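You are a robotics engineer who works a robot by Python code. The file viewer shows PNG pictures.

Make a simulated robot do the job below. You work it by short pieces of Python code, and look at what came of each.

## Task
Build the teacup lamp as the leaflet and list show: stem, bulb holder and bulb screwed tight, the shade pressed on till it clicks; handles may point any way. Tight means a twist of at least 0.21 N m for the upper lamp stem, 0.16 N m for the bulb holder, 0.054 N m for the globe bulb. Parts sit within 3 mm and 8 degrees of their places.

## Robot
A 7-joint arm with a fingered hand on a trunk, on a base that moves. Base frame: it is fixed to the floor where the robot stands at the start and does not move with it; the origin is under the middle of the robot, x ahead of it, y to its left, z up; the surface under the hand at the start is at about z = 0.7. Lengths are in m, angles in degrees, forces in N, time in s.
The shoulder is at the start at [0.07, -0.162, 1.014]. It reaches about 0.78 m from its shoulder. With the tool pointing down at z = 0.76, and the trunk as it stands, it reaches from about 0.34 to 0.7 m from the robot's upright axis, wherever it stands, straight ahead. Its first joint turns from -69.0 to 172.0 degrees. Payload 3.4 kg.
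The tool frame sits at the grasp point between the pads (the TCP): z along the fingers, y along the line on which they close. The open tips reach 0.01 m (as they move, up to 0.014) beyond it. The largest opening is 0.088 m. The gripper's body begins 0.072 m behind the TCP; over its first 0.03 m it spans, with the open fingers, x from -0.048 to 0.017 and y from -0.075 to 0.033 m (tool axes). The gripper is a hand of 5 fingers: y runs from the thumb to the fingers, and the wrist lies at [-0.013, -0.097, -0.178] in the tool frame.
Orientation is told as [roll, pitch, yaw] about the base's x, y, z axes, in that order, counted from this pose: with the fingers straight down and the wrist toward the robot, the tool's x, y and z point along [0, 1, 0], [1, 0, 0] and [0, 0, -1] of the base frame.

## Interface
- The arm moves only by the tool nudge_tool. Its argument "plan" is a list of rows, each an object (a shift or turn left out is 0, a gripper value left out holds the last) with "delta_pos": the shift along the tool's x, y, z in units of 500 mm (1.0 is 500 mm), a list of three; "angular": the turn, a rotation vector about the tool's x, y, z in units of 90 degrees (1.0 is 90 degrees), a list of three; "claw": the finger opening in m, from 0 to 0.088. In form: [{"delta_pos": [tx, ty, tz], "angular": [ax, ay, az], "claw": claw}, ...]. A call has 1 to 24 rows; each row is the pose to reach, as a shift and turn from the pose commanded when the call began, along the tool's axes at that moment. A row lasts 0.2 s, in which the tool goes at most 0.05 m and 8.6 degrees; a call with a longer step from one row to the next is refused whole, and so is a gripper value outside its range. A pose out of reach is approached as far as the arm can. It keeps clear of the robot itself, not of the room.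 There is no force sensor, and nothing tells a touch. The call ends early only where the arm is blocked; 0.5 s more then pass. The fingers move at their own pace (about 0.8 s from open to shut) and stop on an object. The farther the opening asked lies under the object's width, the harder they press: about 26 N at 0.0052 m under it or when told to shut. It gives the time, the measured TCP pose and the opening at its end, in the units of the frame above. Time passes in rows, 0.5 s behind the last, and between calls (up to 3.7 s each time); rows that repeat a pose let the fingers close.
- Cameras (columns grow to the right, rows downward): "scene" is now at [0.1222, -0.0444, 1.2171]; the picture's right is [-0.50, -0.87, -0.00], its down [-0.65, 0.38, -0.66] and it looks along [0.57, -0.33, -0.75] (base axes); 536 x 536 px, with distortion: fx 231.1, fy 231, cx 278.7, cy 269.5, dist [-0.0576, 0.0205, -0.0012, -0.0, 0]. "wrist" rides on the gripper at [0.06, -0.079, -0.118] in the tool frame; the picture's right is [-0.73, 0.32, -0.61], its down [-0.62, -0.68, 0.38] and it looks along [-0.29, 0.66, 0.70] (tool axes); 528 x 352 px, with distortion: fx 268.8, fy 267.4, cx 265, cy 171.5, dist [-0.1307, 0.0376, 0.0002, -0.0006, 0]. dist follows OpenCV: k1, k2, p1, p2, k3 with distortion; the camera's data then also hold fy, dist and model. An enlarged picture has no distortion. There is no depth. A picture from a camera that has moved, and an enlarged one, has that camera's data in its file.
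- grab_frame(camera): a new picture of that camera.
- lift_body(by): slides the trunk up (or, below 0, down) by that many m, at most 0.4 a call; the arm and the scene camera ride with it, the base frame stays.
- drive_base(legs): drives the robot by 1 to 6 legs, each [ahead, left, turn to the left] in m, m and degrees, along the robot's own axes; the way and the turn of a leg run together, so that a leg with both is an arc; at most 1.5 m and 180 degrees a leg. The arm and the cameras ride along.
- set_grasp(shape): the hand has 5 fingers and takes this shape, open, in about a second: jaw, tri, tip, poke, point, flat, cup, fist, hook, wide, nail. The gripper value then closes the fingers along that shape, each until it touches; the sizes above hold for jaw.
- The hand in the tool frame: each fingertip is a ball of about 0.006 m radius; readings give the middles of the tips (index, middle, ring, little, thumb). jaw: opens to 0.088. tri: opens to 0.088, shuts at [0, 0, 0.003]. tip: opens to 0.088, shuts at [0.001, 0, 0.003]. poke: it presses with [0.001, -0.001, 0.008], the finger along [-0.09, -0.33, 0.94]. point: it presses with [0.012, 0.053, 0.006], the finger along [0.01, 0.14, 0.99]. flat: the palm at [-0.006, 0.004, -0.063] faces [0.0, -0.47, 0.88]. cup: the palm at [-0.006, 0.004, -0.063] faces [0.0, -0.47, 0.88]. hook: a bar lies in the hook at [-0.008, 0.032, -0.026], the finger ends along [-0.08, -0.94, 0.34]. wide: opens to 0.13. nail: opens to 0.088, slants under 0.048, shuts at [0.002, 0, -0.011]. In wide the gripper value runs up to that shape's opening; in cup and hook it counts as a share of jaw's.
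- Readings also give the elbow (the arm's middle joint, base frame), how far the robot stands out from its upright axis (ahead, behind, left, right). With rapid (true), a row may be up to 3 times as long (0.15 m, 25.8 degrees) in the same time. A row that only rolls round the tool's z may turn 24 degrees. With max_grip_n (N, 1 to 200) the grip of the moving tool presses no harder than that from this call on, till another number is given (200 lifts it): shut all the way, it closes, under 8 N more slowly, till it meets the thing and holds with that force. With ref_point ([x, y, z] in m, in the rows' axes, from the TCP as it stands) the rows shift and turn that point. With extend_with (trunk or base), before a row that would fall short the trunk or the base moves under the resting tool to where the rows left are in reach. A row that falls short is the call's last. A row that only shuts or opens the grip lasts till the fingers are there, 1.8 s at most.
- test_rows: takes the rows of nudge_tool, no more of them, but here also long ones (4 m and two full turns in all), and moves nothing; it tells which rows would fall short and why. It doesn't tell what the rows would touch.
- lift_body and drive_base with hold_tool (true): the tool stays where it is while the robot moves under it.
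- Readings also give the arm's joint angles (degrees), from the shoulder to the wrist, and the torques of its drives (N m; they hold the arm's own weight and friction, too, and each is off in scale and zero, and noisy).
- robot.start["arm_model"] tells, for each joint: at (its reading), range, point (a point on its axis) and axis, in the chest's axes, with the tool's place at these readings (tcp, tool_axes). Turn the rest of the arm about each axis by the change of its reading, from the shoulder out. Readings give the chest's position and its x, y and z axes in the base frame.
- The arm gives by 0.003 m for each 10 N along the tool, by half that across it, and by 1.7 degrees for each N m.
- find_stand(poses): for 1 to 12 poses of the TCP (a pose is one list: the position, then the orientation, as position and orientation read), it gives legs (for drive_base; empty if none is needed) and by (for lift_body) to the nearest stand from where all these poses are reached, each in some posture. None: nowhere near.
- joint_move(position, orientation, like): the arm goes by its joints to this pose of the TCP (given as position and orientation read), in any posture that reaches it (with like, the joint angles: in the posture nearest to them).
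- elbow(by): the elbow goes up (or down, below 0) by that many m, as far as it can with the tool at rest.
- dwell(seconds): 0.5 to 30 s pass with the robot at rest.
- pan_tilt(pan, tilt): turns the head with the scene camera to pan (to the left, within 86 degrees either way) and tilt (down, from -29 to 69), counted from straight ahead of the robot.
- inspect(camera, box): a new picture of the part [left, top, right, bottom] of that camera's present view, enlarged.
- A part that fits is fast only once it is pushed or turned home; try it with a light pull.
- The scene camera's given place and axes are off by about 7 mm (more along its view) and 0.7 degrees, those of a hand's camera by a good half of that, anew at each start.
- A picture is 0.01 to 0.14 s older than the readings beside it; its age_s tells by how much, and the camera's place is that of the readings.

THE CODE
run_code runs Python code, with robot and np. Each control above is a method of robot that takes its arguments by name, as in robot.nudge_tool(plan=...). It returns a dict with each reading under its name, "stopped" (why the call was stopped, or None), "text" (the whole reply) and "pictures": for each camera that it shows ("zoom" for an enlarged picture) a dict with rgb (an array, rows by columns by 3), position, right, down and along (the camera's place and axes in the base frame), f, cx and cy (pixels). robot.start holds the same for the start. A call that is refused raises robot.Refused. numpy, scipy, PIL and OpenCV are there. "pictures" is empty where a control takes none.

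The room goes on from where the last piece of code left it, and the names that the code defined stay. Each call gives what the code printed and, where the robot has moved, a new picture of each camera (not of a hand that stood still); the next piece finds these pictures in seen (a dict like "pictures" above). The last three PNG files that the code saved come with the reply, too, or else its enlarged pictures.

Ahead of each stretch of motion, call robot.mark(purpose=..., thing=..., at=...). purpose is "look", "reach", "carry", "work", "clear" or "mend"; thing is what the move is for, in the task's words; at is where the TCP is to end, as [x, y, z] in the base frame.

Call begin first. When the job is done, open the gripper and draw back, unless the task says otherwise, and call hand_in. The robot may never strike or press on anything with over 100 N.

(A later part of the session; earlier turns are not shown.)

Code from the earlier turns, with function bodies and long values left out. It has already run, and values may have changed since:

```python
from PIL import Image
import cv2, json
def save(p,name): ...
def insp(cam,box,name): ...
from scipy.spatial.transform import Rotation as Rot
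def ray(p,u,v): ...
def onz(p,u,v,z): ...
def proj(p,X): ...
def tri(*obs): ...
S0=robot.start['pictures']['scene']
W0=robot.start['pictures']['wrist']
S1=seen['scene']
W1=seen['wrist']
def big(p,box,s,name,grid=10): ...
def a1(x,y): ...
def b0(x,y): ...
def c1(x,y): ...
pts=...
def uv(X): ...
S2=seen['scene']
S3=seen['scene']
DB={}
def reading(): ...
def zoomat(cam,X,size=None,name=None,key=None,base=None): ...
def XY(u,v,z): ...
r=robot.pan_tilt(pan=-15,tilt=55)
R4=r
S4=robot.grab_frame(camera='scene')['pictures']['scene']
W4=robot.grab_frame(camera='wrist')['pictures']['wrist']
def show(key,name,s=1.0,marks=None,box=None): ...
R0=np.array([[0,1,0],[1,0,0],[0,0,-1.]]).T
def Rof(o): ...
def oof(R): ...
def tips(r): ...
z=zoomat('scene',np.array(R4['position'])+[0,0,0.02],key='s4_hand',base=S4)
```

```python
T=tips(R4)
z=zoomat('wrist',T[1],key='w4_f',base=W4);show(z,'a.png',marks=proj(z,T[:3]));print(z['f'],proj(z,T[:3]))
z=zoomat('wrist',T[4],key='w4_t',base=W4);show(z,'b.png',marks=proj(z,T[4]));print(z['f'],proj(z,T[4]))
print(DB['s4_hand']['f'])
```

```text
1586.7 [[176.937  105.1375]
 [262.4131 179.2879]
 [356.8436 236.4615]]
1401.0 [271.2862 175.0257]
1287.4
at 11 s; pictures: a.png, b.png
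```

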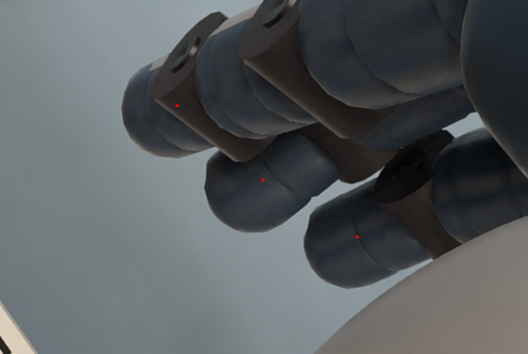

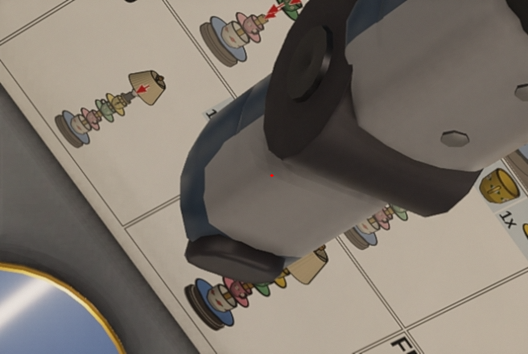

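```python
from scipy.optimize import least_squares
for k,p in dict(S0=S0,S1=S1,S2=S2,S3=S3,S4=S4).items(): p['cam']='scene';DB[k]=p
for k,p in dict(W0=W0,W1=W1,W4=W4).items(): p['cam']='wrist';DB[k]=p
OBS=[] # (key, point, u, v, sigma)
def ob(key,sig=1.5,**kw):
    for n,(u,v) in kw.items():
        for o in list(OBS):
            if o[0]==key and o[1]==n: OBS.remove(o)
        OBS.append((key,n,u,v,sig))
ob('s4_rod',rod=(285,190),disc=(255,346),colh=(170,157),bulb=(288,138),hold=(293,74),sl3=(77,44),sl4=(149,49),rFR=(340,232),rBR=(337,77))
ob('s4_rackL',sl1=(208,214),sl2=(279,200),sl3=(352,224),sl4=(424,229),peg1=(195,324),peg2=(267,329),colh=(445,337),stem=(510,121),rFL=(139,378),rBL=(174,227))
ob('s3_rackL',sl1=(95,288),sl2=(205,176),sl3=(354,102),sl4=(466,21),peg1=(198,417),peg2=(329,313),rBL=(53,344))
ob('s3_rod',rod=(215,176),colh=(87,242),hold=(163,50),bulb=(202,109),rFR=(343,137),rBR=(221,11))
ob('w4_rod',rod=(332,89),disc=(235,248))
ob('w4_rackL',sl1=(269,46),sl2=(347,113),sl3=(401,227),sl4=(466,315),peg1=(105,122),peg2=(173,215))
ob('w4_rackR',sl4=(246,65),colh=(133,194),hold=(362,264),bulb=(254,309),stem=(413,40),rBR=(435,328))
ob('s4_blue',blueh=(264,277),yelh=(526,274),gcup=(54,263))
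ob('s3_blue',blueh=(274,254),yelh=(399,85),gcup=(132,415))
ob('s4_hand',3,f4i=(120,293),f4m=(158,291),f4r=(197,275),f4t=(317,476))
ob('w4_f',4,f4i=(171,108),f4m=(253,185),f4r=(352,241))
ob('w4_t',10,f4t=(250,193))
def A1(x,y): return a1(x,y)[1:]
def B0(x,y): return b0(x,y)[1:]
def C1(x,y): return c1(x,y)[1:]
ob('S1',.7,leafTL=A1(515,75),leafTR=A1(825,45),leafBR=A1(803,250),listTL=A1(221,326),listTR=A1(567,279),listBL=A1(271,513),listBR=A1(563,462),tabFL=A1(31,585),tabBL=A1(108,163),rod=A1(411,207),stem=A1(364,88),bulb=A1(409,179),pinkh=A1(181,470),blueh=A1(712,337),yelh=A1(823,305),gcup=A1(613,358))
ob('S0',.7,leafTL=B0(481,46),leafTR=B0(750,35),leafBR=B0(724,226),listTL=B0(192,219),listTR=B0(540,184),listBL=B0(253,431),listBR=B0(528,390),tabFL=B0(21,496),tabBL=B0(138,167),rod=B0(388,148),stem=B0(349,81),bulb=B0(388,163),pinkh=B0(173,394),blueh=B0(654,290),yelh=B0(747,266),gcup=B0(572,293))
ob('W1',.7,leafTL=C1(592,465),leafTR=C1(864,846),listTR=C1(255,694),listBR=C1(88,812),tabBL=C1(316,95),gcup=C1(283,802))
ob('W0',.8,listTR=(176,238),listBR=(18,343),rod=(194,57),stem=(275,35),bulb=(232,102),gcup=(158,329),disc=(149,133))
ob('s4_shade',pinkh=(254,463),peg1=(411,19),peg2=(481,26),rFL=(354,75),listTL=(376,217))
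FIX={'f4i':T[0],'f4m':T[1],'f4r':T[2],'f4t':T[4]}
CAL={'scene':np.zeros(6),'wrist':np.zeros(6)}
def corr(p,c=None,e=None):
    c=CAL[p['cam']] if c is None else c
    if e is not None: c=c+e
    Rc=np.stack([p['right'],p['down'],p['along']],1)
    U,_,Vt=np.linalg.svd(Rc);Rc=U@Vt
    q=dict(p);q['position']=p['position']+Rc@c[:3]
    Rn=Rc@Rot.from_rotvec(c[3:]).as_matrix()
    q['right'],q['down'],q['along']=Rn.T
    return q
def posekey(p): return (p['cam'],)+tuple(np.round(p['position'],4))+tuple(np.round(p['along'],4))
PT={};EPS={}
def BA(sp=0.0007,sr=0.1,verbose=True):
    names=sorted({o[1] for o in OBS if sum(1 for q in OBS if q[1]==o[1])>1 or o[1] in FIX})
    ob_=[o for o in OBS if o[1] in names]
    poses=sorted({posekey(DB[o[0]]) for o in ob_})
    keys=sorted({o[0] for o in ob_})
    X0=[]
    for n in names:
        X0.append(FIX[n] if n in FIX else PT[n] if n in PT else tri(*[(corr(DB[o[0]]),o[2],o[3]) for o in ob_ if o[1]==n])[0])
    x0=np.r_[CAL['scene'],CAL['wrist'],np.zeros(6*len(poses)),np.ravel(X0)]
    grp={k:[o for o in ob_ if o[0]==k] for k in keys}
    gi={k:[names.index(o[1]) for o in grp[k]] for k in keys}
    gu={k:np.array([o[2:4] for o in grp[k]],float) for k in keys}
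    gs={k:np.array([o[4] for o in grp[k]],float)[:,None] for k in keys}
    pi={k:poses.index(posekey(DB[k])) for k in keys}
    def f(x,det=False):
        cs={'scene':x[:6],'wrist':x[6:12]};E=x[12:12+6*len(poses)].reshape(-1,6);X=x[12+6*len(poses):].reshape(-1,3)
        res=[];D={}
        for k in keys:
            q=corr(DB[k],cs[DB[k]['cam']],E[pi[k]])
            d=(np.atleast_2d(proj(q,X[gi[k]]))-gu[k]);D[k]=d
            res.append((d/gs[k]).ravel())
        if det: return D
        res.append(x[:6]/np.r_[.006,.006,.009,[np.radians(.7)]*3]);res.append(x[6:12]/np.r_[.003,.003,.005,[np.radians(.4)]*3])
        res.append((E/np.r_[[sp]*3,[np.radians(sr)]*3]).ravel())
        for n in FIX:
            if n in names: res.append((X[names.index(n)]-FIX[n])/0.0007)
        return np.concatenate(res)
    s=least_squares(f,x0,loss='soft_l1',f_scale=2,x_scale=0.001)
    x=s.x;CAL['scene']=x[:6];CAL['wrist']=x[6:12]
    for i,pk in enumerate(poses): EPS[pk]=x[12+6*i:18+6*i]
    X=x[12+6*len(poses):].reshape(-1,3)
    for n,P_ in zip(names,X): PT[n]=P_
    if verbose:
        print('cost',s.cost,len(s.fun))
        for c in CAL: print(c,CAL[c][:3]*1000,np.degrees(CAL[c][3:]))
        D=f(x,True)
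        for k in keys:
            bad=[(o[1],d.round(1).tolist()) for o,d in zip(grp[k],D[k]) if np.abs(d).max()>2.2*o[4]]
            e=EPS[poses[pi[k]]]
            print(k,'rms %.2f'%np.sqrt((D[k]**2).mean()),(e[:3]*1000).round(1),np.degrees(e[3:]).round(2),bad)
    return s
s=BA()
for n in PT: print(n,PT[n],uv(PT[n]))
```

```text
cost 808.0190495070042 286
scene [0. 0. 0.] [0. 0. 0.]
wrist [0. 0. 0.] [0. 0. 0.]
S0 rms 0.76 [0. 0. 0.] [0. 0. 0.] [('leafTL', [-1.6, -0.9]), ('leafTR', [-1.6, 0.2])]
S1 rms 0.58 [0. 0. 0.] [0. 0. 0.] []
W0 rms 1.88 [0. 0. 0.] [0. 0. 0.] [('listTR', [-2.0, -1.3]), ('listBR', [1.1, -4.8]), ('rod', [3.0, 0.9]), ('stem', [2.4, -0.2]), ('bulb', [1.8, 0.4])]
W1 rms 1.12 [0. 0. 0.] [0. 0. 0.] [('leafTL', [0.4, 2.9]), ('leafTR', [-0.1, 1.7])]
s3_blue rms 8.17 [0. 0. 0.] [0. 0. 0.] [('blueh', [-0.5, 9.7]), ('yelh', [-0.4, 8.9]), ('gcup', [-4.7, 14.3])]
s3_rackL rms 14.01 [0. 0. 0.] [0. 0. 0.] [('sl1', [-10.9, 16.0]), ('sl2', [-10.0, 14.6]), ('sl3', [-9.6, 17.7]), ('sl4', [-11.1, 17.5]), ('peg1', [-11.5, 21.5]), ('peg2', [-10.0, 20.8]), ('rBL', [4.7, 8.3])]
s3_rod rms 11.91 [0. 0. 0.] [0. 0. 0.] [('rod', [-8.4, 20.1]), ('colh', [-7.2, 17.7]), ('hold', [-9.7, 13.1]), ('bulb', [-6.8, 18.1]), ('rFR', [2.5, 3.9]), ('rBR', [-9.1, 10.7])]
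s4_blue rms 6.24 [0. 0. 0.] [0. 0. 0.] [('blueh', [3.4, -8.1]), ('yelh', [3.5, -8.6]), ('gcup', [3.2, -7.8])]
s4_hand rms 30.16 [0. 0. 0.] [0. 0. 0.] [('f4i', [10.0, -35.9]), ('f4m', [7.3, -39.5]), ('f4r', [6.5, -38.1]), ('f4t', [22.9, -47.5])]
s4_rackL rms 4.35 [0. 0. 0.] [0. 0. 0.] [('sl1', [5.8, -5.7]), ('sl2', [5.5, -6.3]), ('sl3', [3.2, -4.8]), ('sl4', [2.8, -6.2]), ('peg1', [4.4, -4.4]), ('peg2', [3.7, -3.9]), ('colh', [3.0, -5.7]), ('rBL', [1.3, -6.1])]
s4_rod rms 4.34 [0. 0. 0.] [0. 0. 0.] [('rod', [3.1, -3.6]), ('colh', [3.3, -5.0]), ('bulb', [0.4, -5.7]), ('hold', [6.2, -7.2]), ('sl3', [3.5, -4.1]), ('sl4', [3.1, -5.5]), ('rFR', [0.9, -4.1]), ('rBR', [4.6, -6.7])]
s4_shade rms 3.76 [0. 0. 0.] [0. 0. 0.] [('pinkh', [-0.3, -6.6]), ('peg2', [3.6, -4.6]), ('listTL', [3.3, -5.9])]
w4_f rms 5.97 [0. 0. 0.] [0. 0. 0.] [('f4m', [9.5, -5.7])]
w4_rackL rms 4.04 [0. 0. 0.] [0. 0. 0.] [('sl1', [0.4, 4.5]), ('sl2', [-0.0, 5.6]), ('sl3', [0.1, 6.9]), ('sl4', [-0.8, 6.3]), ('peg1', [0.9, 4.8]), ('peg2', [0.7, 5.7])]
w4_rackR rms 7.52 [0. 0. 0.] [0. 0. 0.] [('sl4', [-1.0, 6.7]), ('colh', [-0.1, 9.6]), ('hold', [0.6, 9.9]), ('bulb', [0.2, 11.1]), ('stem', [-0.4, 14.1]), ('rBR', [0.3, 11.0])]
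w4_rod rms 5.87 [0. 0. 0.] [0. 0. 0.] [('rod', [1.0, 11.3])]
w4_t rms 19.74 [0. 0. 0.] [0. 0. 0.] []
blueh [ 0.3313 -0.5815  0.6754] [ 0.5162 -0.4259  0.6754]
bulb [ 0.7202 -0.3265  0.7632] [ 0.7892 -0.0495  0.7632]
colh [ 0.7527 -0.2513  0.7275] [0.7929 0.0324 0.7275]
disc [ 0.5777 -0.2556  0.7236] [ 0.6308 -0.0338  0.7236]
f4i [ 0.4572 -0.3598  1.2693] [ 0.5552 -0.174   1.2693]
f4m [ 0.4582 -0.3743  1.2685] [ 0.5613 -0.1872  1.2685]
f4r [ 0.4586 -0.3876  1.2713] [ 0.5664 -0.1995  1.2713]
f4t [ 0.3594 -0.3651  1.2711] [ 0.4656 -0.2137  1.2711]
gcup [ 0.3571 -0.4158  0.7405] [ 0.4815 -0.2619  0.7405]
hold [ 0.77   -0.3513  0.774 ] [ 0.8445 -0.055   0.774 ]
leafBR [ 0.3637 -0.7837  0.6933] [ 0.6183 -0.6035  0.6933]
leafTL [ 0.6544 -0.4448  0.9548] [ 0.7697 -0.1834  0.9548]
leafTR [ 0.5131 -0.8599  0.9399] [ 0.785  -0.6216  0.9399]
listBL [0.4178 0.019  0.6794] [0.3838 0.1661 0.6794]
listBR [ 0.2925 -0.3013  0.691 ] [ 0.3804 -0.1778  0.691 ]
listTL [ 0.5081 -0.0191  0.9329] [0.4818 0.1626 0.9329]
listTR [ 0.3899 -0.3366  0.9314] [ 0.484  -0.1762  0.9314]
peg1 [ 0.7935 -0.0724  0.7489] [0.7675 0.2141 0.7489]
peg2 [ 0.7773 -0.1221  0.746 ] [0.77   0.1619 0.746 ]
pinkh [0.5034 0.0917 0.6978] [0.438  0.2645 0.6978]
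rBL [ 1.0078 -0.0806  0.6407] [0.9708 0.2826 0.6407]
rBR [ 0.8021 -0.4048  0.7235] [ 0.8936 -0.0936  0.7235]
rFL [ 0.1242 -0.0234  1.5078] [0.1244 0.0222 1.5078]
rFR [ 0.7152 -0.3848  0.6359] [ 0.8052 -0.1057  0.6359]
rod [ 0.5738 -0.2577  0.8977] [ 0.6279 -0.0371  0.8977]
sl1 [ 0.8582 -0.1002  0.7929] [0.8379 0.211  0.7929]
sl2 [ 0.841  -0.1506  0.8109] [0.8396 0.1579 0.8109]
sl3 [ 0.8302 -0.2003  0.7828] [0.8472 0.1075 0.7828]
sl4 [ 0.8133 -0.2507  0.7823] [0.8493 0.0545 0.7823]
stem [ 0.8059 -0.3033  0.8757] [0.8611 0.0027 0.8757]
tabBL [1.0259 0.0592 0.7112] [0.938  0.4197 0.7112]
tabFL [0.4796 0.2803 0.6673] [0.3488 0.4323 0.6673]
yelh [ 0.2866 -0.7488  0.6811] [ 0.5338 -0.5983  0.6811]
at 11 s; pictures: none, as the robot has not moved
```

```python
def BA(sp=0.0007,sr=0.1,verbose=True,iters=12):
    allnames=sorted({o[1] for o in OBS})
    names=[n for n in allnames if n in FIX or len({posekey(DB[o[0]]) for o in OBS if o[1]==n})>1]
    ob_=[o for o in OBS if o[1] in names]
    poses=sorted({posekey(DB[o[0]]) for o in ob_});keys=sorted({o[0] for o in ob_})
    stands=sorted({DB[k].get('stand',0) for k in keys})
    X=np.array([FIX[n] if n in FIX else tri(*[(cam(o[0]),o[2],o[3]) for o in ob_ if o[1]==n])[0] for n in names])
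    nP=len(poses);nS=len(stands)
    x=np.r_[CAL['scene'],CAL['wrist'],np.zeros(6*nP),np.ravel([STAND.get(s_,np.zeros(3)) for s_ in stands]),X.ravel()]
    oS=12+6*nP;oX=oS+3*nS
    grp={k:[o for o in ob_ if o[0]==k] for k in keys}
    for it in range(iters):
        H=np.zeros((len(x),len(x)));g=np.zeros(len(x));D={};cost=0
        for k in keys:
            p=DB[k];ci=0 if p['cam']=='scene' else 6;pi=12+6*poses.index(posekey(p));si=oS+3*stands.index(p.get('stand',0))
            idx=[names.index(o[1]) for o in grp[k]];Xk=x[oX:].reshape(-1,3)[idx]
            U=np.array([o[2:4] for o in grp[k]],float);sg=np.array([o[4] for o in grp[k]],float)
            c=x[ci:ci+6]+x[pi:pi+6];st=x[si:si+3]
            F=lambda c_,s_,X_: np.atleast_2d(proj(standfix(corr(p,c_),s_),X_))
            d=F(c,st,Xk)-U;D[k]=d;h=1e-6
            Jc=np.stack([(F(c+h*e,st,Xk)-U-d)/h for e in np.eye(6)],-1)
            Js=np.stack([(F(c,st+h*e,Xk)-U-d)/h for e in np.eye(3)],-1)
            Jx=np.stack([(F(c,st,Xk+h*e)-U-d)/h for e in np.eye(3)],-1)
            for j,i in enumerate(idx):
                rr=np.linalg.norm(d[j])/sg[j];w=1/sg[j]**2/(1+(rr/3)**2 if it>2 else 1)
                ii=np.r_[ci:ci+6,pi:pi+6,si:si+3,oX+3*i:oX+3*i+3];J=np.c_[Jc[j],Jc[j],Js[j],Jx[j]]
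                H[np.ix_(ii,ii)]+=w*J.T@J;g[ii]+=w*J.T@d[j];cost+=w*d[j]@d[j]
        sig=np.r_[.006,.006,.009,[np.radians(.7)]*3,.003,.003,.005,[np.radians(.4)]*3,np.tile(np.r_[[sp]*3,[np.radians(sr)]*3],nP),np.ravel([[1e-6]*3 if s_==REFSTAND else [.01,.01,.02] for s_ in stands]),np.full(3*len(names),10.)]
        mu=np.zeros(len(x));mu[oX:]=x[oX:]
        for n in FIX:
            if n in names: i=oX+3*names.index(n);sig[i:i+3]=0.0007;mu[i:i+3]=FIX[n]
        H+=np.diag(1/sig**2);g+=(x-mu)/sig**2
        x=x-np.linalg.solve(H,g)
    CAL['scene']=x[:6];CAL['wrist']=x[6:12]
    for i,pk in enumerate(poses): EPS[pk]=x[12+6*i:18+6*i]
    for i,s_ in enumerate(stands): STAND[s_]=x[oS+3*i:oS+3*i+3]
    C=np.sqrt(np.diag(np.linalg.inv(H)))
    for i,n in enumerate(names): PT[n]=x[oX+3*i:oX+3*i+3];SD[n]=C[oX+3*i:oX+3*i+3]
    if verbose:
        print('cost %.1f'%cost,2*len(ob_))
        for c,i in (('scene',0),('wrist',6)): print(c,(CAL[c][:3]*1000).round(1),np.degrees(CAL[c][3:]).round(2),'sd',(C[i:i+3]*1000).round(1),np.degrees(C[i+3:i+6]).round(2))
        print('stands',{k:v for k,v in STAND.items()})
        for k in keys:
            bad=[(o[1],d.round(1).tolist()) for o,d in zip(grp[k],D[k]) if np.abs(d).max()>2.2*o[4]]
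            e=EPS[posekey(DB[k])]
            if verbose==2 or bad: print(k,'rms %.2f'%np.sqrt((D[k]**2).mean()),(e[:3]*1000).round(1),np.degrees(e[3:]).round(2),bad)
SD={};STAND={0:np.zeros(3)};REFSTAND=0;PT.clear();EPS.clear()
def standfix(q,s):
    if not np.any(s): return q
    Rz=Rot.from_rotvec([0,0,s[2]]).as_matrix();q=dict(q);c=np.array([0.6,-0.25,0])
    q['position']=Rz@(q['position']-c)+c+np.r_[s[:2],0]
    for a in('right','down','along'): q[a]=Rz@q[a]
    return q
def cam(k):
    p=DB[k] if isinstance(k,str) else k
    return standfix(corr(p,None,EPS.get(posekey(p))),STAND.get(p.get('stand',0),np.zeros(3)))
BA(verbose=2)
for n in PT: print(n,PT[n],uv(PT[n]),(SD[n]*1000).round(1))
```

```text
cost 43.6 216
scene [  0.3  -4.  -13.9] [-0.16 -0.23 -0.88] sd [1.7 1.4 1.5] [0.12 0.17 0.15]
wrist [ 0.6 -1.3 -1.9] [-0.21  0.26  0.15] sd [0.8 0.9 1.6] [0.18 0.17 0.17]
stands {0: array([ 0., -0.,  0.])}
S0 rms 0.31 [-0.2  0.4  0.2] [-0.1   0.02 -0.03] []
S1 rms 0.31 [ 0.2  0.  -0.2] [-0.03  0.05 -0.02] []
W0 rms 0.66 [ 0.3 -0.3 -0.1] [0.03 0.05 0.03] []
W1 rms 0.40 [ 0.2  0.4 -0.3] [-0.05 -0.05 -0.06] []
s3_blue rms 0.39 [-0.2 -0.1  0.2] [ 0.07 -0.03  0.04] []
s3_rackL rms 0.35 [-0.2 -0.1  0.2] [ 0.07 -0.03  0.04] []
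s3_rod rms 1.01 [-0.2 -0.1  0.2] [ 0.07 -0.03  0.04] []
s4_blue rms 0.58 [ 0.2 -0.5 -0.2] [ 0.05 -0.05 -0.02] []
s4_hand rms 1.80 [ 0.2 -0.5 -0.2] [ 0.05 -0.05 -0.02] []
s4_rackL rms 0.50 [ 0.2 -0.5 -0.2] [ 0.05 -0.05 -0.02] []
s4_rod rms 1.01 [ 0.2 -0.5 -0.2] [ 0.05 -0.05 -0.02] []
s4_shade rms 0.65 [ 0.2 -0.5 -0.2] [ 0.05 -0.05 -0.02] []
w4_f rms 0.97 [-0.4 -0.2  0.3] [0.   0.01 0.04] []
w4_rackL rms 0.29 [-0.4 -0.2  0.3] [0.   0.01 0.04] []
w4_rackR rms 0.39 [-0.4 -0.2  0.3] [0.   0.01 0.04] []
w4_rod rms 0.40 [-0.4 -0.2  0.3] [0.   0.01 0.04] []
w4_t rms 7.77 [-0.4 -0.2  0.3] [0.   0.01 0.04] []
blueh [ 0.3273 -0.5725  0.6962] [ 0.5092 -0.4189  0.6962] [3.  5.5 8.2]
bulb [ 0.7316 -0.3263  0.7552] [ 0.7998 -0.0452  0.7552] [3.3 2.  3.8]
colh [ 0.7715 -0.2497  0.7084] [0.8098 0.0406 0.7084] [3.9 2.1 4.7]
disc [ 0.5811 -0.2563  0.7226] [ 0.6343 -0.0332  0.7226] [2.7 1.7 4.2]
f4i [ 0.4577 -0.3597  1.2695] [ 0.5556 -0.1738  1.2695] [0.6 0.5 0.6]
f4m [ 0.4582 -0.3743  1.2685] [ 0.5613 -0.1872  1.2685] [0.6 0.5 0.6]
f4r [ 0.4587 -0.3879  1.2717] [ 0.5666 -0.1997  1.2717] [0.6 0.5 0.6]
f4t [ 0.3587 -0.3647  1.2703] [ 0.4648 -0.2135  1.2703] [0.6 0.6 0.6]
gcup [ 0.3564 -0.4163  0.744 ] [ 0.481  -0.2626  0.744 ] [1.7 2.2 4.1]
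hold [ 0.7923 -0.3532  0.7521] [ 0.8661 -0.0488  0.7521] [4.4 2.4 5.1]
leafBR [ 0.3659 -0.7877  0.7019] [ 0.6218 -0.6064  0.7019] [ 5.3 13.8 11.8]
leafTL [ 0.6556 -0.4427  0.9605] [ 0.77   -0.1811  0.9605] [3.6 2.6 3.5]
leafTR [ 0.5076 -0.8425  0.9589] [ 0.7737 -0.6074  0.9589] [3.6 6.9 4.6]
listBL [0.4023 0.0219 0.699 ] [0.3683 0.1633 0.699 ] [ 8.2  2.7 17. ]
listBR [ 0.2901 -0.3032  0.6912] [ 0.3789 -0.1804  0.6912] [1.6 1.7 4.3]
listTL [ 0.5017 -0.0132  0.9412] [0.4737 0.1658 0.9412] [3.4 1.4 4. ]
listTR [ 0.3886 -0.3367  0.9385] [ 0.4828 -0.1768  0.9385] [1.5 1.3 2.6]
peg1 [ 0.8187 -0.0631  0.7217] [0.7877 0.2317 0.7217] [4.2 2.  4.5]
peg2 [ 0.8001 -0.1154  0.7215] [0.789  0.1763 0.7215] [4.  2.  4.5]
pinkh [0.4906 0.0953 0.7097] [0.4248 0.2633 0.7097] [5.2 2.5 9.5]
rBL [ 0.9401 -0.065   0.7071] [0.9019 0.2731 0.7071] [19.1  2.3 18.4]
rBR [ 0.8273 -0.4091  0.6981] [ 0.9187 -0.0887  0.6981] [5.3 3.  6.3]
rFR [ 0.666  -0.3504  0.711 ] [ 0.747  -0.0911  0.711 ] [12.4  6.4 17.5]
rod [ 0.5797 -0.2558  0.8958] [ 0.6327 -0.0332  0.8958] [2.  1.4 2.3]
sl1 [ 0.8941 -0.0898  0.759 ] [0.8677 0.2336 0.759 ] [4.7 2.2 4.5]
sl2 [ 0.8752 -0.143   0.7794] [0.869  0.1771 0.7794] [4.5 2.1 4.4]
sl3 [ 0.8575 -0.1965  0.7584] [0.8713 0.1208 0.7584] [4.5 2.1 4.5]
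sl4 [ 0.8389 -0.2497  0.7585] [0.8729 0.0644 0.7585] [4.1 2.1 4.3]
stem [ 0.8197 -0.3027  0.8709] [0.8738 0.0081 0.8709] [3.3 2.  3. ]
tabBL [1.0568 0.0744 0.685 ] [0.9615 0.4448 0.685 ] [9.4 3.9 7.7]
tabFL [0.4596 0.2804 0.6851] [0.3301 0.4253 0.6851] [ 6.9  6.5 12. ]
yelh [ 0.2857 -0.7404  0.7008] [ 0.53   -0.5907  0.7008] [2.9 7.1 8.1]
at 11 s; pictures: none, as the robot has not moved
```

```python
th=np.radians(-19.3);TU=np.array([np.cos(th),np.sin(th),0]);TV=np.array([-np.sin(th),np.cos(th),0]);TH=-19.3
def circ(c,r,n=(0,0,1),N=180):
    n=np.array(n,float);n/=np.linalg.norm(n);a=np.cross(n,[0,1,0.01]);a/=np.linalg.norm(a);b=np.cross(n,a)
    t=np.linspace(0,2*np.pi,N,endpoint=False)
    return np.array(c)+r*(np.cos(t)[:,None]*a+np.sin(t)[:,None]*b)
def cres(q,U,c,r,n=(0,0,1)):
    n=np.array(n,float);n/=np.linalg.norm(n);out=[]
    for u,v in U:
        o,d=ray(q,u,v);P_=o+d*((c-o)@n)/(d@n);w=P_-c;rho=np.linalg.norm(w);w/=rho
        t=np.cross(n,w);m=np.cross(t,d);m/=np.linalg.norm(m)
        out.append((rho-r)*abs(w@m))
    return np.array(out)
def fitcirc(obs,c0,r0,z=None,r=None):
    qs=[(cam(k),U) for k,U in obs.items()]
    def un(x): return np.r_[x[:2],x[2] if z is None else z],(x[3] if r is None else r)
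    f=lambda x: np.concatenate([cres(q,U,*un(x)) for q,U in qs])
    s=least_squares(f,np.r_[c0,r0],x_scale=.001)
    c,rr=un(s.x);return c,rr,np.sqrt((s.fun**2).mean())
o={'s3_blue':[(149,258),(283,144),(396,240),(255,360),(175,195),(180,330),(360,310),(350,163)],'s4_blue':[(137,240),(232,153),(413,315),(318,402),(160,180),(330,183),(390,375),(200,355)]}
c,r_,e=fitcirc(o,PT['blueh'],.09);print('blue',c,uv(c),r_,e)
o={'s3_blue':[(83,420),(135,369),(181,410),(125,462)],'s4_blue':[(48,220),(101,268),(58,306),(7,255)]}
c,r_,e=fitcirc(o,PT['gcup'],.03);print('gcup',c,uv(c),r_,e)
o={'s3_blue':[(327,80),(402,23),(469,70),(395,138)],'s4_blue':[(441,237),(500,190),(470,303),(530,346)]}
c,r_,e=fitcirc(o,PT['yelh'],.06);print('yelS',c,uv(c),r_,e)
o={'s4_shade':[(160,475),(268,375),(343,450),(185,408),(310,515)]}
c,r_,e=fitcirc(o,PT['pinkh'],.06,z=.708);print('pinkS',c,uv(c),r_,e)
o={'s4_shade':[(228,140),(305,75),(367,125),(290,188)]}
c,r_,e=fitcirc(o,XY(.62,.26,.82),.04,z=.80);print('shade top',c,uv(c),r_,e)
o={'s4_shade':[(209,235),(300,309),(429,205),(240,290)]}
c,r_,e=fitcirc(o,XY(.62,.26,.82),.08,z=.69);print('shade bot',c,uv(c),r_,e)
o={'w4_rackL':[(69,128),(97,107),(135,138),(108,158)],'s4_rackL':[(178,333),(197,317),(216,332),(197,347)]}
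c,r_,e=fitcirc(o,PT['peg1'],.015);print('washer',c,uv(c),r_,e)
o={'w4_rackL':[(326,110),(344,98),(367,118),(351,131)],'s4_rackL':[(266,200),(279,192),(292,201),(279,209)]}
c,r_,e=fitcirc(o,PT['sl2'],.01);print('sleeve',c,uv(c),r_,e)
o={'w4_rod':[(175,247),(235,198),(294,247),(235,297)]}
c,r_,e=fitcirc(o,PT['disc'],.02,z=PT['disc'][2]);print('disc',c,uv(c),r_,e)
for n in PT: print(n,uv(PT[n]))
AM=robot.start['arm_model']
JP=np.array(AM['point']);JA=np.array(AM['axis']);JA/=np.linalg.norm(JA,axis=1)[:,None];Q0=np.array(AM['at']);QR=np.array(AM['range'])
TCP0=np.array(AM['tcp']);RT0=np.array(AM['tool_axes']).T;U_,_,V_=np.linalg.svd(RT0);RT0=U_@V_
def rodr(a,t):
    K=np.array([[0,-a[2],a[1]],[a[2],0,-a[0]],[-a[1],a[0],0]]);return np.eye(3)+np.sin(t)*K+(1-np.cos(t))*K@K
def fk(q):
    R=np.eye(3);t=np.zeros(3);ps=[];ax=[]
    for i in range(7):
        ps.append(R@JP[i]+t);ax.append(R@JA[i])
        Ri=rodr(JA[i],np.radians(q[i]-Q0[i]));t=t+R@(JP[i]-Ri@JP[i]);R=R@Ri
    return R@TCP0+t,R@RT0,np.array(ps),np.array(ax)
p_,R_,ps,ax=fk(Q0);print(np.linalg.norm(ps[3]-ps[1]),np.linalg.norm(ps[5]-ps[3]),R_.T@(ps[5]-p_),R_.T@ax[6])
p_,R_,ps,ax=fk(np.zeros(7));print(p_,R_,ps,ax)
```

```text
blue [ 0.3251 -0.5673  0.7172] [ 0.4943 -0.428   0.7172] 0.08549137364162489 0.001118632537200118
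gcup [ 0.3573 -0.4186  0.7402] [ 0.4756 -0.277   0.7402] 0.029409937146258915 0.00018571800211505965
yelS [ 0.2845 -0.7364  0.7141] [ 0.5119 -0.601   0.7141] 0.05711879519281489 0.0005258362142350378
pinkS [0.4962 0.0964 0.708 ] [0.4364 0.255  0.708 ] 0.05718727016487622 0.0005337082273076417
shade top [0.6741 0.0289 0.8   ] [0.6267 0.2501 0.8   ] 0.04565589231825824 0.0002478275350998408
shade bot [0.6802 0.0311 0.69  ] [0.6317 0.2542 0.69  ] 0.0796782892612944 0.00037871792497367435
washer [ 0.819  -0.0633  0.7122] [0.7938 0.211  0.7122] 0.014799553380675368 0.000473806953979862
sleeve [ 0.8741 -0.1436  0.78  ] [0.8724 0.1534 0.78  ] 0.009887473544052124 0.0003219913474126945
disc [ 0.5815 -0.2562  0.7226] [ 0.6335 -0.0496  0.7226] 0.02230276807591382 7.541579363931371e-07
blueh [ 0.4981 -0.4321  0.6962]
bulb [ 0.7984 -0.0661  0.7552]
colh [0.8106 0.0193 0.7084]
disc [ 0.6332 -0.0498  0.7226]
f4i [ 0.5508 -0.1882  1.2695]
f4m [ 0.5562 -0.2018  1.2685]
f4r [ 0.5612 -0.2145  1.2717]
f4t [ 0.459  -0.2256  1.2703]
gcup [ 0.474  -0.2751  0.744 ]
hold [ 0.8645 -0.0715  0.7521]
leafBR [ 0.6057 -0.6225  0.7019]
leafTL [ 0.765  -0.2012  0.9605]
leafTR [ 0.7576 -0.6274  0.9589]
listBL [0.3724 0.1536 0.699 ]
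listBR [ 0.374  -0.1903  0.6912]
listTL [0.4778 0.1534 0.9412]
listTR [ 0.478  -0.1894  0.9385]
peg1 [0.7935 0.211  0.7217]
peg2 [0.7933 0.1556 0.7215]
pinkh [0.4315 0.2521 0.7097]
rBL [0.9087 0.2493 0.7071]
rBR [ 0.9161 -0.1127  0.6981]
rFR [ 0.7444 -0.1106  0.711 ]
rod [ 0.6317 -0.0498  0.8958]
sl1 [0.8735 0.2108 0.759 ]
sl2 [0.8733 0.1543 0.7794]
sl3 [0.8742 0.098  0.7584]
sl4 [0.8743 0.0416 0.7585]
stem [ 0.8737 -0.0147  0.8709]
tabBL [0.9728 0.4195 0.685 ]
tabFL [0.3411 0.4165 0.6851]
yelh [ 0.5144 -0.6044  0.7008]
0.3101999516440968 0.2626693168225021 [-0.0126 -0.0968 -0.1778] [-0.      0.6018  0.7986]
[ 0.0404 -0.1486 -0.7699] [[ 0.      0.7987 -0.6018]
 [ 1.     -0.0015 -0.0019]
 [-0.0024 -0.6018 -0.7986]] [[ 0.0701 -0.0927  0.0002]
 [ 0.0701 -0.1593  0.0004]
 [ 0.0701 -0.1596 -0.0922]
 [ 0.0986 -0.1601 -0.3085]
 [ 0.0701 -0.1602 -0.3921]
 [ 0.0701 -0.1607 -0.5696]
 [ 0.0701 -0.1609 -0.6246]] [[ 0.     -1.      0.0024]
 [-1.      0.      0.    ]
 [-0.     -0.0024 -1.    ]
 [-0.     -1.      0.0024]
 [ 0.     -0.0025 -1.    ]
 [ 0.     -1.      0.0024]
 [ 0.     -0.0024 -1.    ]]
at 11 s; pictures: none, as the robot has not moved
```

```python
big(S0,(140,330,440,536),3,'a.png')
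big(S4,(130,360,480,536),3,'b.png')
for k,U in (('S0',[(330,433),(300,447),(250,470),(200,498),(160,530)]),('S4',[(330,413),(280,421),(230,433),(150,465),(80,510)])):
    for u,v in U:
        P_=onz(cam(k),u,v,0.68);print(k,P_,np.hypot(*P_[:2]).round(3),uv(P_))
print(uv(onz(cam('s4_rod'),457,192,.692)))
```

```text
S0 [ 0.1049 -0.155   0.68  ] 0.187 [ 0.1503 -0.1116  0.68  ]
S0 [ 0.115  -0.0908  0.68  ] 0.147 [ 0.1385 -0.0477  0.68  ]
S0 [0.1302 0.0078 0.68  ] 0.13 [0.1203 0.0504 0.68  ]
S0 [0.1379 0.0993 0.68  ] 0.17 [0.0973 0.1393 0.68  ]
S0 [0.1335 0.1662 0.68  ] 0.213 [0.0711 0.201  0.68  ]
S4 [ 0.1145 -0.1905  0.68  ] 0.222 [ 0.171  -0.1419  0.68  ]
S4 [ 0.1325 -0.0325  0.68  ] 0.136 [0.1358 0.0131 0.68  ]
S4 [0.1381 0.1223 0.68  ] 0.184 [0.0899 0.1611 0.68  ]
S4 [0.1147 0.3557 0.68  ] 0.374 [-0.0093  0.3736  0.68  ]
S4 [0.0667 0.5251 0.68  ] 0.529 [-0.1106  0.5176  0.68  ]
[ 0.8094 -0.2052  0.692 ]
at 11 s; pictures: a.png, b.png
```

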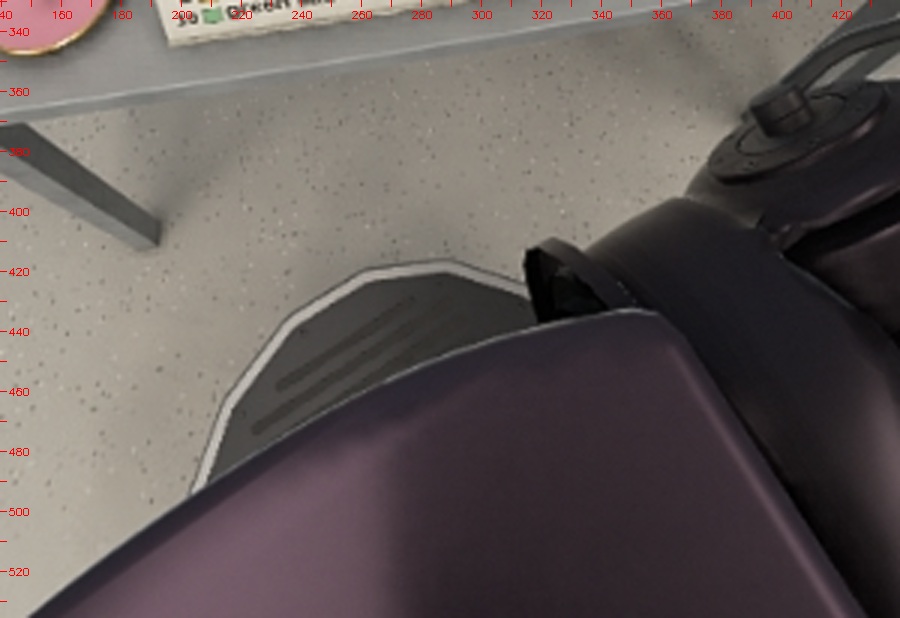

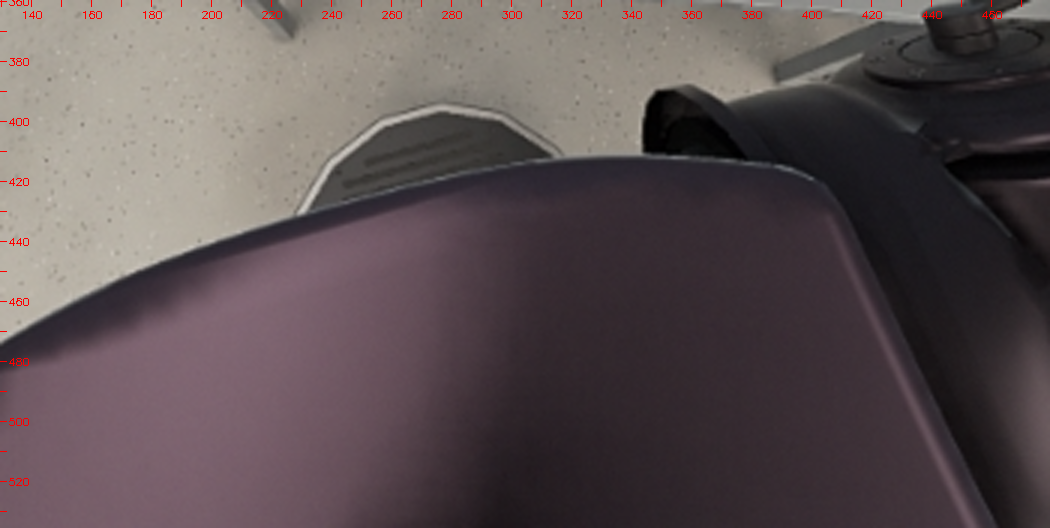

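```python
from scipy.spatial.transform import Slerp
LAST=R4;CMD=None;STANDID=0
def upd(r,sync=True):
    global LAST,CMD
    LAST=r
    if sync: CMD=(np.array(r['position'],float),Rof(r['orientation']))
    return r
upd(R4)
def status(r=None):
    r=r or LAST
    P_=np.array(r['position']);R=Rof(r['orientation'])
    print('t',r['time'],'stop',r['stopped'],'pos',P_,'uv',uv(P_),'ori',r['orientation'],'grip',r['grip_width'],r['shape'])
    print('  q',r['joint angles'],'tq',r['joint torques'],'elbow uv',uv(np.array(r['elbow'])),'base',r['robot x, y, heading'],'chest z',r['chest position'][2])
    if CMD is not None: print('  meas-cmd mm',((P_-CMD[0])*1000).round(1),'deg',np.degrees(Rot.from_matrix(R@CMD[1].T).as_rotvec()).round(2))
    extra=[l for l in r['text'].split('\n') if l.split(':')[0] not in r]
    if extra: print('  ',extra)
def RT(yaw,a=0,b=0):
    """yaw: heading of tool y (thumb->fingers) in table axes; b: tool z leans toward +y; a: tool x tilts up"""
    return Rot.from_euler('z',yaw+TH,degrees=True).as_matrix()@R0@Rot.from_euler('x',-b,degrees=True).as_matrix()@Rot.from_euler('y',a,degrees=True).as_matrix()
print(RT(-TH,30,0),RT(-TH,0,30))
def path(wps,start=None,v=0.04,w=7.5,blend=0.05,ease=True):
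    """wps: list of (pos,R[,claw]); smooth rows through them with rounded corners"""
    p0,Rr=start or CMD
    P_=[np.array(p0,float)]+[np.array(x[0],float) for x in wps];Rs=[Rr]+[x[1] for x in wps]
    vs=[x[3] if len(x)>3 and x[3] else v for x in wps]
    L=[max(np.linalg.norm(P_[i+1]-P_[i])/vs[i],np.degrees(Rot.from_matrix(Rs[i].T@Rs[i+1]).magnitude())/w,1e-3) for i in range(len(wps))]
    S=np.r_[0,np.cumsum(L)];sl=Slerp(S,Rot.from_matrix(np.array(Rs)));P_=np.array(P_)
    k=2.0 if ease else 0.0   # box filter width in rows: rounds corners, eases ends
    n=int(np.ceil(S[-1]+k-1e-6));sc=S[-1]/max(n-k,1e-6) if n>k else 1
    out=[]
    for i in range(1,n+1):
        ss=np.clip((i-np.linspace(0,k,9))*sc,0,S[-1])
        if i==n: ss=np.array([S[-1]])
        p=np.array([np.interp(ss,S,P_[:,j]).mean() for j in range(3)]);R=sl(ss).mean().as_matrix()
        seg=min(np.searchsorted(S,ss.mean(),side='left'),len(wps))-1
        cl=wps[max(seg,0)][2] if len(wps[max(seg,0)])>2 else None
        out.append((p,R,cl))
    return out
def torows(poses,start=None):
    p0,Rr=start or CMD;rows=[]
    for p,R,cl in poses:
        row={'delta_pos':(Rr.T@(p-p0)/0.5).tolist(),'angular':(Rot.from_matrix(Rr.T@R).as_rotvec()/(np.pi/2)).tolist()}
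        if cl is not None: row['claw']=float(cl)
        rows.append(row)
    return rows
def run(poses,quiet=False,**kw):
    global CMD
    while poses:
        n=len(poses) if len(poses)<=24 else min(24,(len(poses)+1)//2)
        ch,poses=poses[:n],poses[n:]
        r=robot.nudge_tool(plan=torows(ch),**kw);CMD=(ch[-1][0].copy(),ch[-1][1].copy());upd(r,False)
        if r['stopped']: print('STOPPED',r['stopped']);upd(r);break
    if not quiet: status()
    return LAST
def go(wps,v=0.04,w=7.5,ease=True,quiet=False,**kw): return run(path(wps,v=v,w=w,ease=ease),quiet=quiet,**kw)
def test(wps,start=None):
    r=robot.test_rows(plan=torows([(np.array(x[0]),x[1],None) for x in wps],start));print(r['text']);return r
def chest(r=None):
    r=r or LAST;return np.array(r['chest position']),np.array(r['chest axes']).T
def mkchest(u,v,h,z): return XY(u,v,z),Rot.from_euler('z',h+TH,degrees=True).as_matrix()
def ikstep(q,p,R,ch,it=30,qb=None):
    c,Rc=ch;pt=Rc.T@(p-c);Rt=Rc.T@R;q=np.array(q,float)
    for _ in range(it):
        pp,RR,ps,ax=fk(q);e=np.r_[pt-pp,0.3*Rot.from_matrix(Rt@RR.T).as_rotvec()]
        if np.linalg.norm(e)<1e-4: break
        J=np.r_[np.cross(ax,pp-ps).T,0.3*ax.T]
        mid=QR.mean(1);half=(QR[:,1]-QR[:,0])/2;Wt=np.diag(np.clip(1-((q-mid)/half)**6,0.02,1))
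        dq=Wt@J.T@np.linalg.solve(J@Wt@J.T+1e-4*np.eye(6),e);dq*=min(1,0.3/np.abs(dq).max())
        q=np.clip(q+np.degrees(dq),QR[:,0],QR[:,1])
    return q,np.linalg.norm(e)
def quad(a,b,c,d,n=14):
    s=np.linspace(0,1,n);return np.array([(a*(1-i)+b*i)*(1-j)+(d*(1-i)+c*i)*j for i in np.linspace(0,1,2*n) for j in s])
def col(u,v,z0,z1,r,r1=None):
    r1=r if r1 is None else r1
    return np.vstack([circ(XY(u,v,z),r+(r1-r)*(z-z0)/(z1-z0),N=16 if r>.012 else 4) for z in np.linspace(z0,z1,max(2,int((z1-z0)/.012)+1))])
OB={'list':quad(XY(.373,.154,.692),XY(.373,-.19,.692),XY(.478,-.19,.94),XY(.478,.154,.94)),
'leaf':quad(XY(.606,-.2,.692),XY(.606,-.625,.692),XY(.762,-.625,.96),XY(.762,-.2,.96)),
'shade':col(.63,.252,.692,.80,.08,.046),'lamp':col(.632,-.05,.72,.896,.005),'stem':col(.874,-.015,.72,.871,.005),
'wall':quad(XY(.98,.5,.7),XY(.98,-.7,.7),XY(.98,-.7,1.4),XY(.98,.5,1.4),20)}
def segd(A,B,X):
    d=B-A;t=np.clip((X-A)@d/max(d@d,1e-9),0,1);return np.linalg.norm(X-A-t[:,None]*d,axis=1).min()
def caps(q,ch):
    c,Rc=ch;pp,RR,ps,ax=fk(q);W_=lambda x:Rc@x+c;Tl=lambda x:W_(pp+RR@np.array(x))
    return {'upper':(W_(ps[1]),W_(ps[3]),.055),'fore':(W_(ps[3]),W_(ps[5]),.048),'wrist':(W_(ps[5]),Tl([-.013,-.05,-.115]),.042),
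     'palm1':(Tl([0,-.04,-.1]),Tl([0,.01,-.07]),.02),'palm2':(Tl([-.03,-.04,-.1]),Tl([-.03,.01,-.07]),.02),'cam':(Tl([.06,-.079,-.118]),Tl([.065,-.092,-.135]),.025)}
def clear(q,ch,skip=()):
    C=caps(q,ch);out={}
    for n,X in OB.items():
        if n in skip: continue
        out[n]=min((round(segd(A,B,X)-r,3),k) for k,(A,B,r) in C.items())
    return out
def sim(poses,q=None,ch=None,skip=(),show_=True):
    q=np.array(LAST['joint angles']) if q is None else q;ch=ch or chest();worst={};emax=0
    for p,R,*_ in poses:
        q,e=ikstep(q,p,R,ch);emax=max(emax,e)
        for n,c in clear(q,ch,skip).items():
            if n not in worst or c<worst[n]: worst[n]=c
    if show_: print('q',q.round(0),'err %.4f'%emax,'elbow',uv(ch[1]@fk(q)[2][3]+ch[0]).round(2),{k:(float(v[0]),v[1]) for k,v in worst.items() if v[0]<0.07})
    return q
for h,vv,z in ((29,0.0,1.17),(29,0.08,1.17),(29,0.08,1.12),(35,0.12,1.17)):
    ch=mkchest(.14,vv,h,z);q=np.array(LAST['joint angles']);pp,RR,_,_=fk(q);st=(ch[1]@pp+ch[0],ch[1]@RR)
    print(h,vv,z)
    for wps in ([(XY(.72,-.1,1.08),RT(-55))],[(XY(.78,.2,.9),RT(20)),(XY(.7935,.211,.712),RT(20))],[(XY(.78,.2,.92),RT(20)),(XY(.632,-.05,.93),RT(0)),(XY(.632,-.05,.85),RT(0))]):
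        ps_=path(wps,start=st);q=sim(ps_,q,ch);st=ps_[-1][:2]
```

```text
[[ 0.     1.     0.   ]
 [ 0.866  0.     0.5  ]
 [ 0.5    0.    -0.866]] [[ 0.     0.866  0.5  ]
 [ 1.     0.     0.   ]
 [ 0.     0.5   -0.866]]
29 0.0 1.17
q [-28. 143.  12. 105.  96. -74. 121.] err 0.0001 elbow [ 0.49 -0.2   1.38] {}
q [-66. 147.  28.  75.  31. -28. 131.] err 0.3717 elbow [ 0.58 -0.12  1.26] {}
q [-65. 124.  20. 130.  25. -62. 130.] err 0.3584 elbow [ 0.55 -0.24  1.22] {'list': (0.052, 'cam'), 'lamp': (0.005, 'palm1')}
29 0.08 1.17
q [-17. 133.   1. 107.  89. -73. 114.] err 0.0001 elbow [ 0.47 -0.18  1.37] {}
q [-66. 147.  22.  78.  19. -25. 141.] err 0.3132 elbow [ 0.58 -0.04  1.25] {}
q [-22.  82.  -8. 130.  25. -66.  86.] err 0.2983 elbow [ 0.43 -0.29  1.12] {'list': (0.052, 'cam'), 'lamp': (0.005, 'palm1')}
29 0.08 1.12
q [-13. 138.   0. 103.  97. -74. 107.] err 0.0001 elbow [ 0.45 -0.17  1.34] {}
q [-66. 147.  24.  78.  33. -23. 125.] err 0.2476 elbow [ 0.58 -0.04  1.2 ] {}
q [-29.  73.  15. 135.  35. -77.  72.] err 0.2328 elbow [ 0.41 -0.29  1.04] {'list': (0.044, 'fore'), 'lamp': (0.005, 'palm1')}
35 0.12 1.17
q [  2. 126. -19. 109.  84. -74. 108.] err 0.0001 elbow [ 0.45 -0.17  1.35] {}
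q [-66. 147.  11.  80.   5. -23. 159.] err 0.2607 elbow [0.59 0.04 1.25] {}
q [ -7. 108. -48. 129.   8. -45. 125.] err 0.2440 elbow [ 0.48 -0.2   1.25] {'list': (0.052, 'cam'), 'lamp': (0.005, 'palm1')}
at 11 s; pictures: none, as the robot has not moved
```

```python
SH=np.array([0.0701,-0.1593,0.0004]);WT=np.array([-0.0126,-0.0968,-0.1778]);_,RZ0,_,_=fk(np.zeros(7))
Ry=lambda a:rodr([0,1,0],a)
EU=np.array([0.0285,0,-0.3089]);FW=np.array([-0.0285,0,-0.2611])
_q4=np.linspace(12.5,144,400);_d4=np.array([np.linalg.norm(EU+Ry(-np.radians(a))@FW) for a in _q4])
def iks(p,R,ch,psis=np.arange(0,180,5.)):
    """psi: 0 elbow down, 90 out to the right, 180 up"""
    c,Rc=ch;pt=Rc.T@(p-c);Rt=Rc.T@R;w=pt+Rt@WT-SH;d=np.linalg.norm(w)
    if d>_d4.max() or d<_d4.min(): return []
    q4=np.interp(d,_d4[::-1],_d4[::-1]*0+_q4[::-1]);R4_=Ry(-np.radians(q4));wl=EU+R4_@FW
    a=wl/d;b=EU-(EU@a)*a;b/=np.linalg.norm(b);Fl=np.stack([a,b,np.cross(a,b)],1)
    A=w/d;dn=np.array([0,0,-1.]);dn=dn-(dn@A)*A;dn/=np.linalg.norm(dn);rt=np.cross(dn,A)
    out=[]
    for ps_ in psis:
        B=np.cos(np.radians(ps_))*dn+np.sin(np.radians(ps_))*rt
        Ru=np.stack([A,B,np.cross(A,B)],1)@Fl.T
        e=-Rot.from_matrix(Ru).as_euler('YXZ',degrees=True)
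        Rw=(Ru@R4_).T@Rt@RZ0.T;f=-Rot.from_matrix(Rw).as_euler('ZYZ',degrees=True)
        wr=lambda x:(np.array(x)+180)%360-180
        for s_ in (e,wr([e[0]+180,180-e[1],e[2]+180])):
            for t_ in (f,wr([f[0]+180,-f[1],f[2]+180])):
                q=np.r_[s_,q4,t_];m=min((q-QR[:,0]).min(),(QR[:,1]-q).min())
                if m>=0: out.append((ps_,q,m))
    return out
import warnings;warnings.filterwarnings('ignore')
def psi_now():
    ch=chest();sol=iks(*CMD,ch,np.arange(0,180,1.));q=np.array(LAST['joint angles'])
    return min(sol,key=lambda s:np.abs(s[1]-q).sum())
print(psi_now(),LAST['joint angles'])
def feas(name,p,R,ch,skip=(),cm=0.02,mm=4):
    sol=[s for s in iks(p,R,ch,np.arange(0,180,7.5)) if s[2]>=mm]
    ok=[]
    for ps_,q,m in sol:
        c=min(clear(q,ch,skip).values())
        if c[0]>=cm: ok.append((ps_,q,m,c))
    if not ok: print(name,'none',len(sol));return []
    b=max(ok,key=lambda s:s[2]);c=min(s[3] for s in ok)
    print(name,'psi',sorted({int(s[0]) for s in ok})[0],max(int(s[0]) for s in ok),'of',min(int(s[0]) for s in sol),max(int(s[0]) for s in sol),'best',int(b[0]),b[1].round(0),'clr',float(b[3][0]),b[3][1]);return ok
for h,vv,z in ((29,0.0,1.15),(29,0.1,1.15),(40,0.15,1.15)):
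    ch=mkchest(.14,vv,h,z);print('--',h,vv,z,'shoulder',uv(ch[0]+ch[1]@SH))
    feas('look',XY(.72,-.1,1.08),RT(-55),ch)
    for y in (0,20,40): feas('wash%d'%y,XY(.7935,.211,.712),RT(y),ch);feas('wash2 %d'%y,XY(.7935,.156,.712),RT(y),ch)
    for y in (-30,0,30,60): feas('rod%d'%y,XY(.632,-.05,.86),RT(y),ch,skip=('lamp',))
```

```text
(np.float64(99.0), array([ 19.3648, 112.1034,  -7.4088, 116.5427,  99.3416, -57.7806,
        25.7603]), np.float64(23.219375419421695)) [18.0, 112.2, -6.0, 116.5, 99.1, -57.9, 26.5]
-- 29 0.0 1.15 shoulder [ 0.2785 -0.1053  1.1504]
look none 0
wash0 none 0
wash2 0 psi 82 135 of 0 135 best 105 [  67.   17. -107.   43.   47.  -46.   86.] clr 0.03 cam
wash20 none 32
wash2 20 psi 82 135 of 0 135 best 97 [ 64.  23. -97.  47.  46. -36.  61.] clr 0.034 cam
wash40 none 0
wash2 40 psi 82 142 of 0 142 best 82 [ 58.  24. -79.  42.  63. -31.  14.] clr 0.021 fore
rod-30 psi 135 142 of 135 142 best 142 [-59. 141.  17. 129.  51. -67. 156.] clr 0.065 wrist
rod0 psi 105 150 of 105 150 best 142 [-54. 132.   9. 133.  27. -57. 137.] clr 0.058 cam
rod30 psi 67 157 of 67 157 best 82 [ -0.  72. -15. 129.  41. -63.  47.] clr 0.042 cam
rod60 psi 60 165 of 60 165 best 82 [ -4.  73.  -7. 120.  70. -52.  -1.] clr 0.048 cam
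-- 29 0.1 1.15 shoulder [ 0.2785 -0.0053  1.1504]
look psi 135 142 of 135 142 best 135 [-12. 135.  -4. 106.  92. -72. 109.] clr 0.194 palm2
wash0 psi 82 135 of 0 135 best 105 [  67.   27. -105.   55.   41.  -47.   89.] clr 0.026 cam
wash2 0 psi 82 135 of 0 135 best 112 [  70.   36. -112.   64.   40.  -44.   94.] clr 0.03 cam
wash20 none 32
wash2 20 psi 82 135 of 0 135 best 105 [  64.   41. -100.   64.   42.  -33.   66.] clr 0.034 cam
wash40 psi 82 142 of 0 142 best 82 [ 55.  33. -75.  51.  61. -32.  14.] clr 0.021 cam
wash2 40 psi 82 142 of 0 142 best 97 [ 58.  42. -88.  58.  69. -25.  16.] clr 0.033 fore
rod-30 psi 120 165 of 120 165 best 135 [-44. 118.   1. 132.  38. -68. 141.] clr 0.065 wrist
rod0 psi 82 172 of 82 172 best 97 [-54.  79.  31. 132.  32. -66.  78.] clr 0.058 cam
rod30 psi 60 172 of 60 172 best 75 [-37.  60.  31. 125.  55. -61.  18.] clr 0.043 cam
rod60 psi 67 172 of 60 172 best 105 [  93.  100. -116.  114.   97.  -34.  -27.] clr 0.048 cam
-- 40 0.15 1.15 shoulder [0.2961 0.073  1.1504]
look psi 127 142 of 127 142 best 135 [ 12. 135. -37. 107.  90. -64. 100.] clr 0.194 palm2
wash0 psi 82 135 of 0 135 best 112 [  65.   51. -105.   73.   35.  -46.   99.] clr 0.027 cam
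wash2 0 psi 90 135 of 0 135 best 112 [ 59.  60. -99.  77.  32. -44.  96.] clr 0.03 cam
wash20 none 33
wash2 20 psi 90 135 of 0 135 best 112 [ 55.  63. -94.  75.  36. -28.  73.] clr 0.034 cam
wash40 psi 82 142 of 0 142 best 105 [ 53.  57. -86.  67.  63. -22.  27.] clr 0.022 cam
wash2 40 psi 90 142 of 0 142 best 105 [ 44.  63. -76.  68.  71. -20.  14.] clr 0.044 fore
rod-30 psi 105 165 of 105 165 best 120 [ 59. 110. -97. 133.  32. -69. 117.] clr 0.065 wrist
rod0 psi 67 172 of 67 172 best 90 [ 109.  130. -124.  130.   39.  -59.   55.] clr 0.058 cam
rod30 psi 60 172 of 60 172 best 120 [  70.  121. -107.  120.   64.  -20.   25.] clr 0.043 cam
rod60 psi 67 172 of 67 172 best 135 [ 45. 116. -93. 108. -21.  21.  93.] clr 0.049 cam
at 11 s; pictures: none, as the robot has not moved
```

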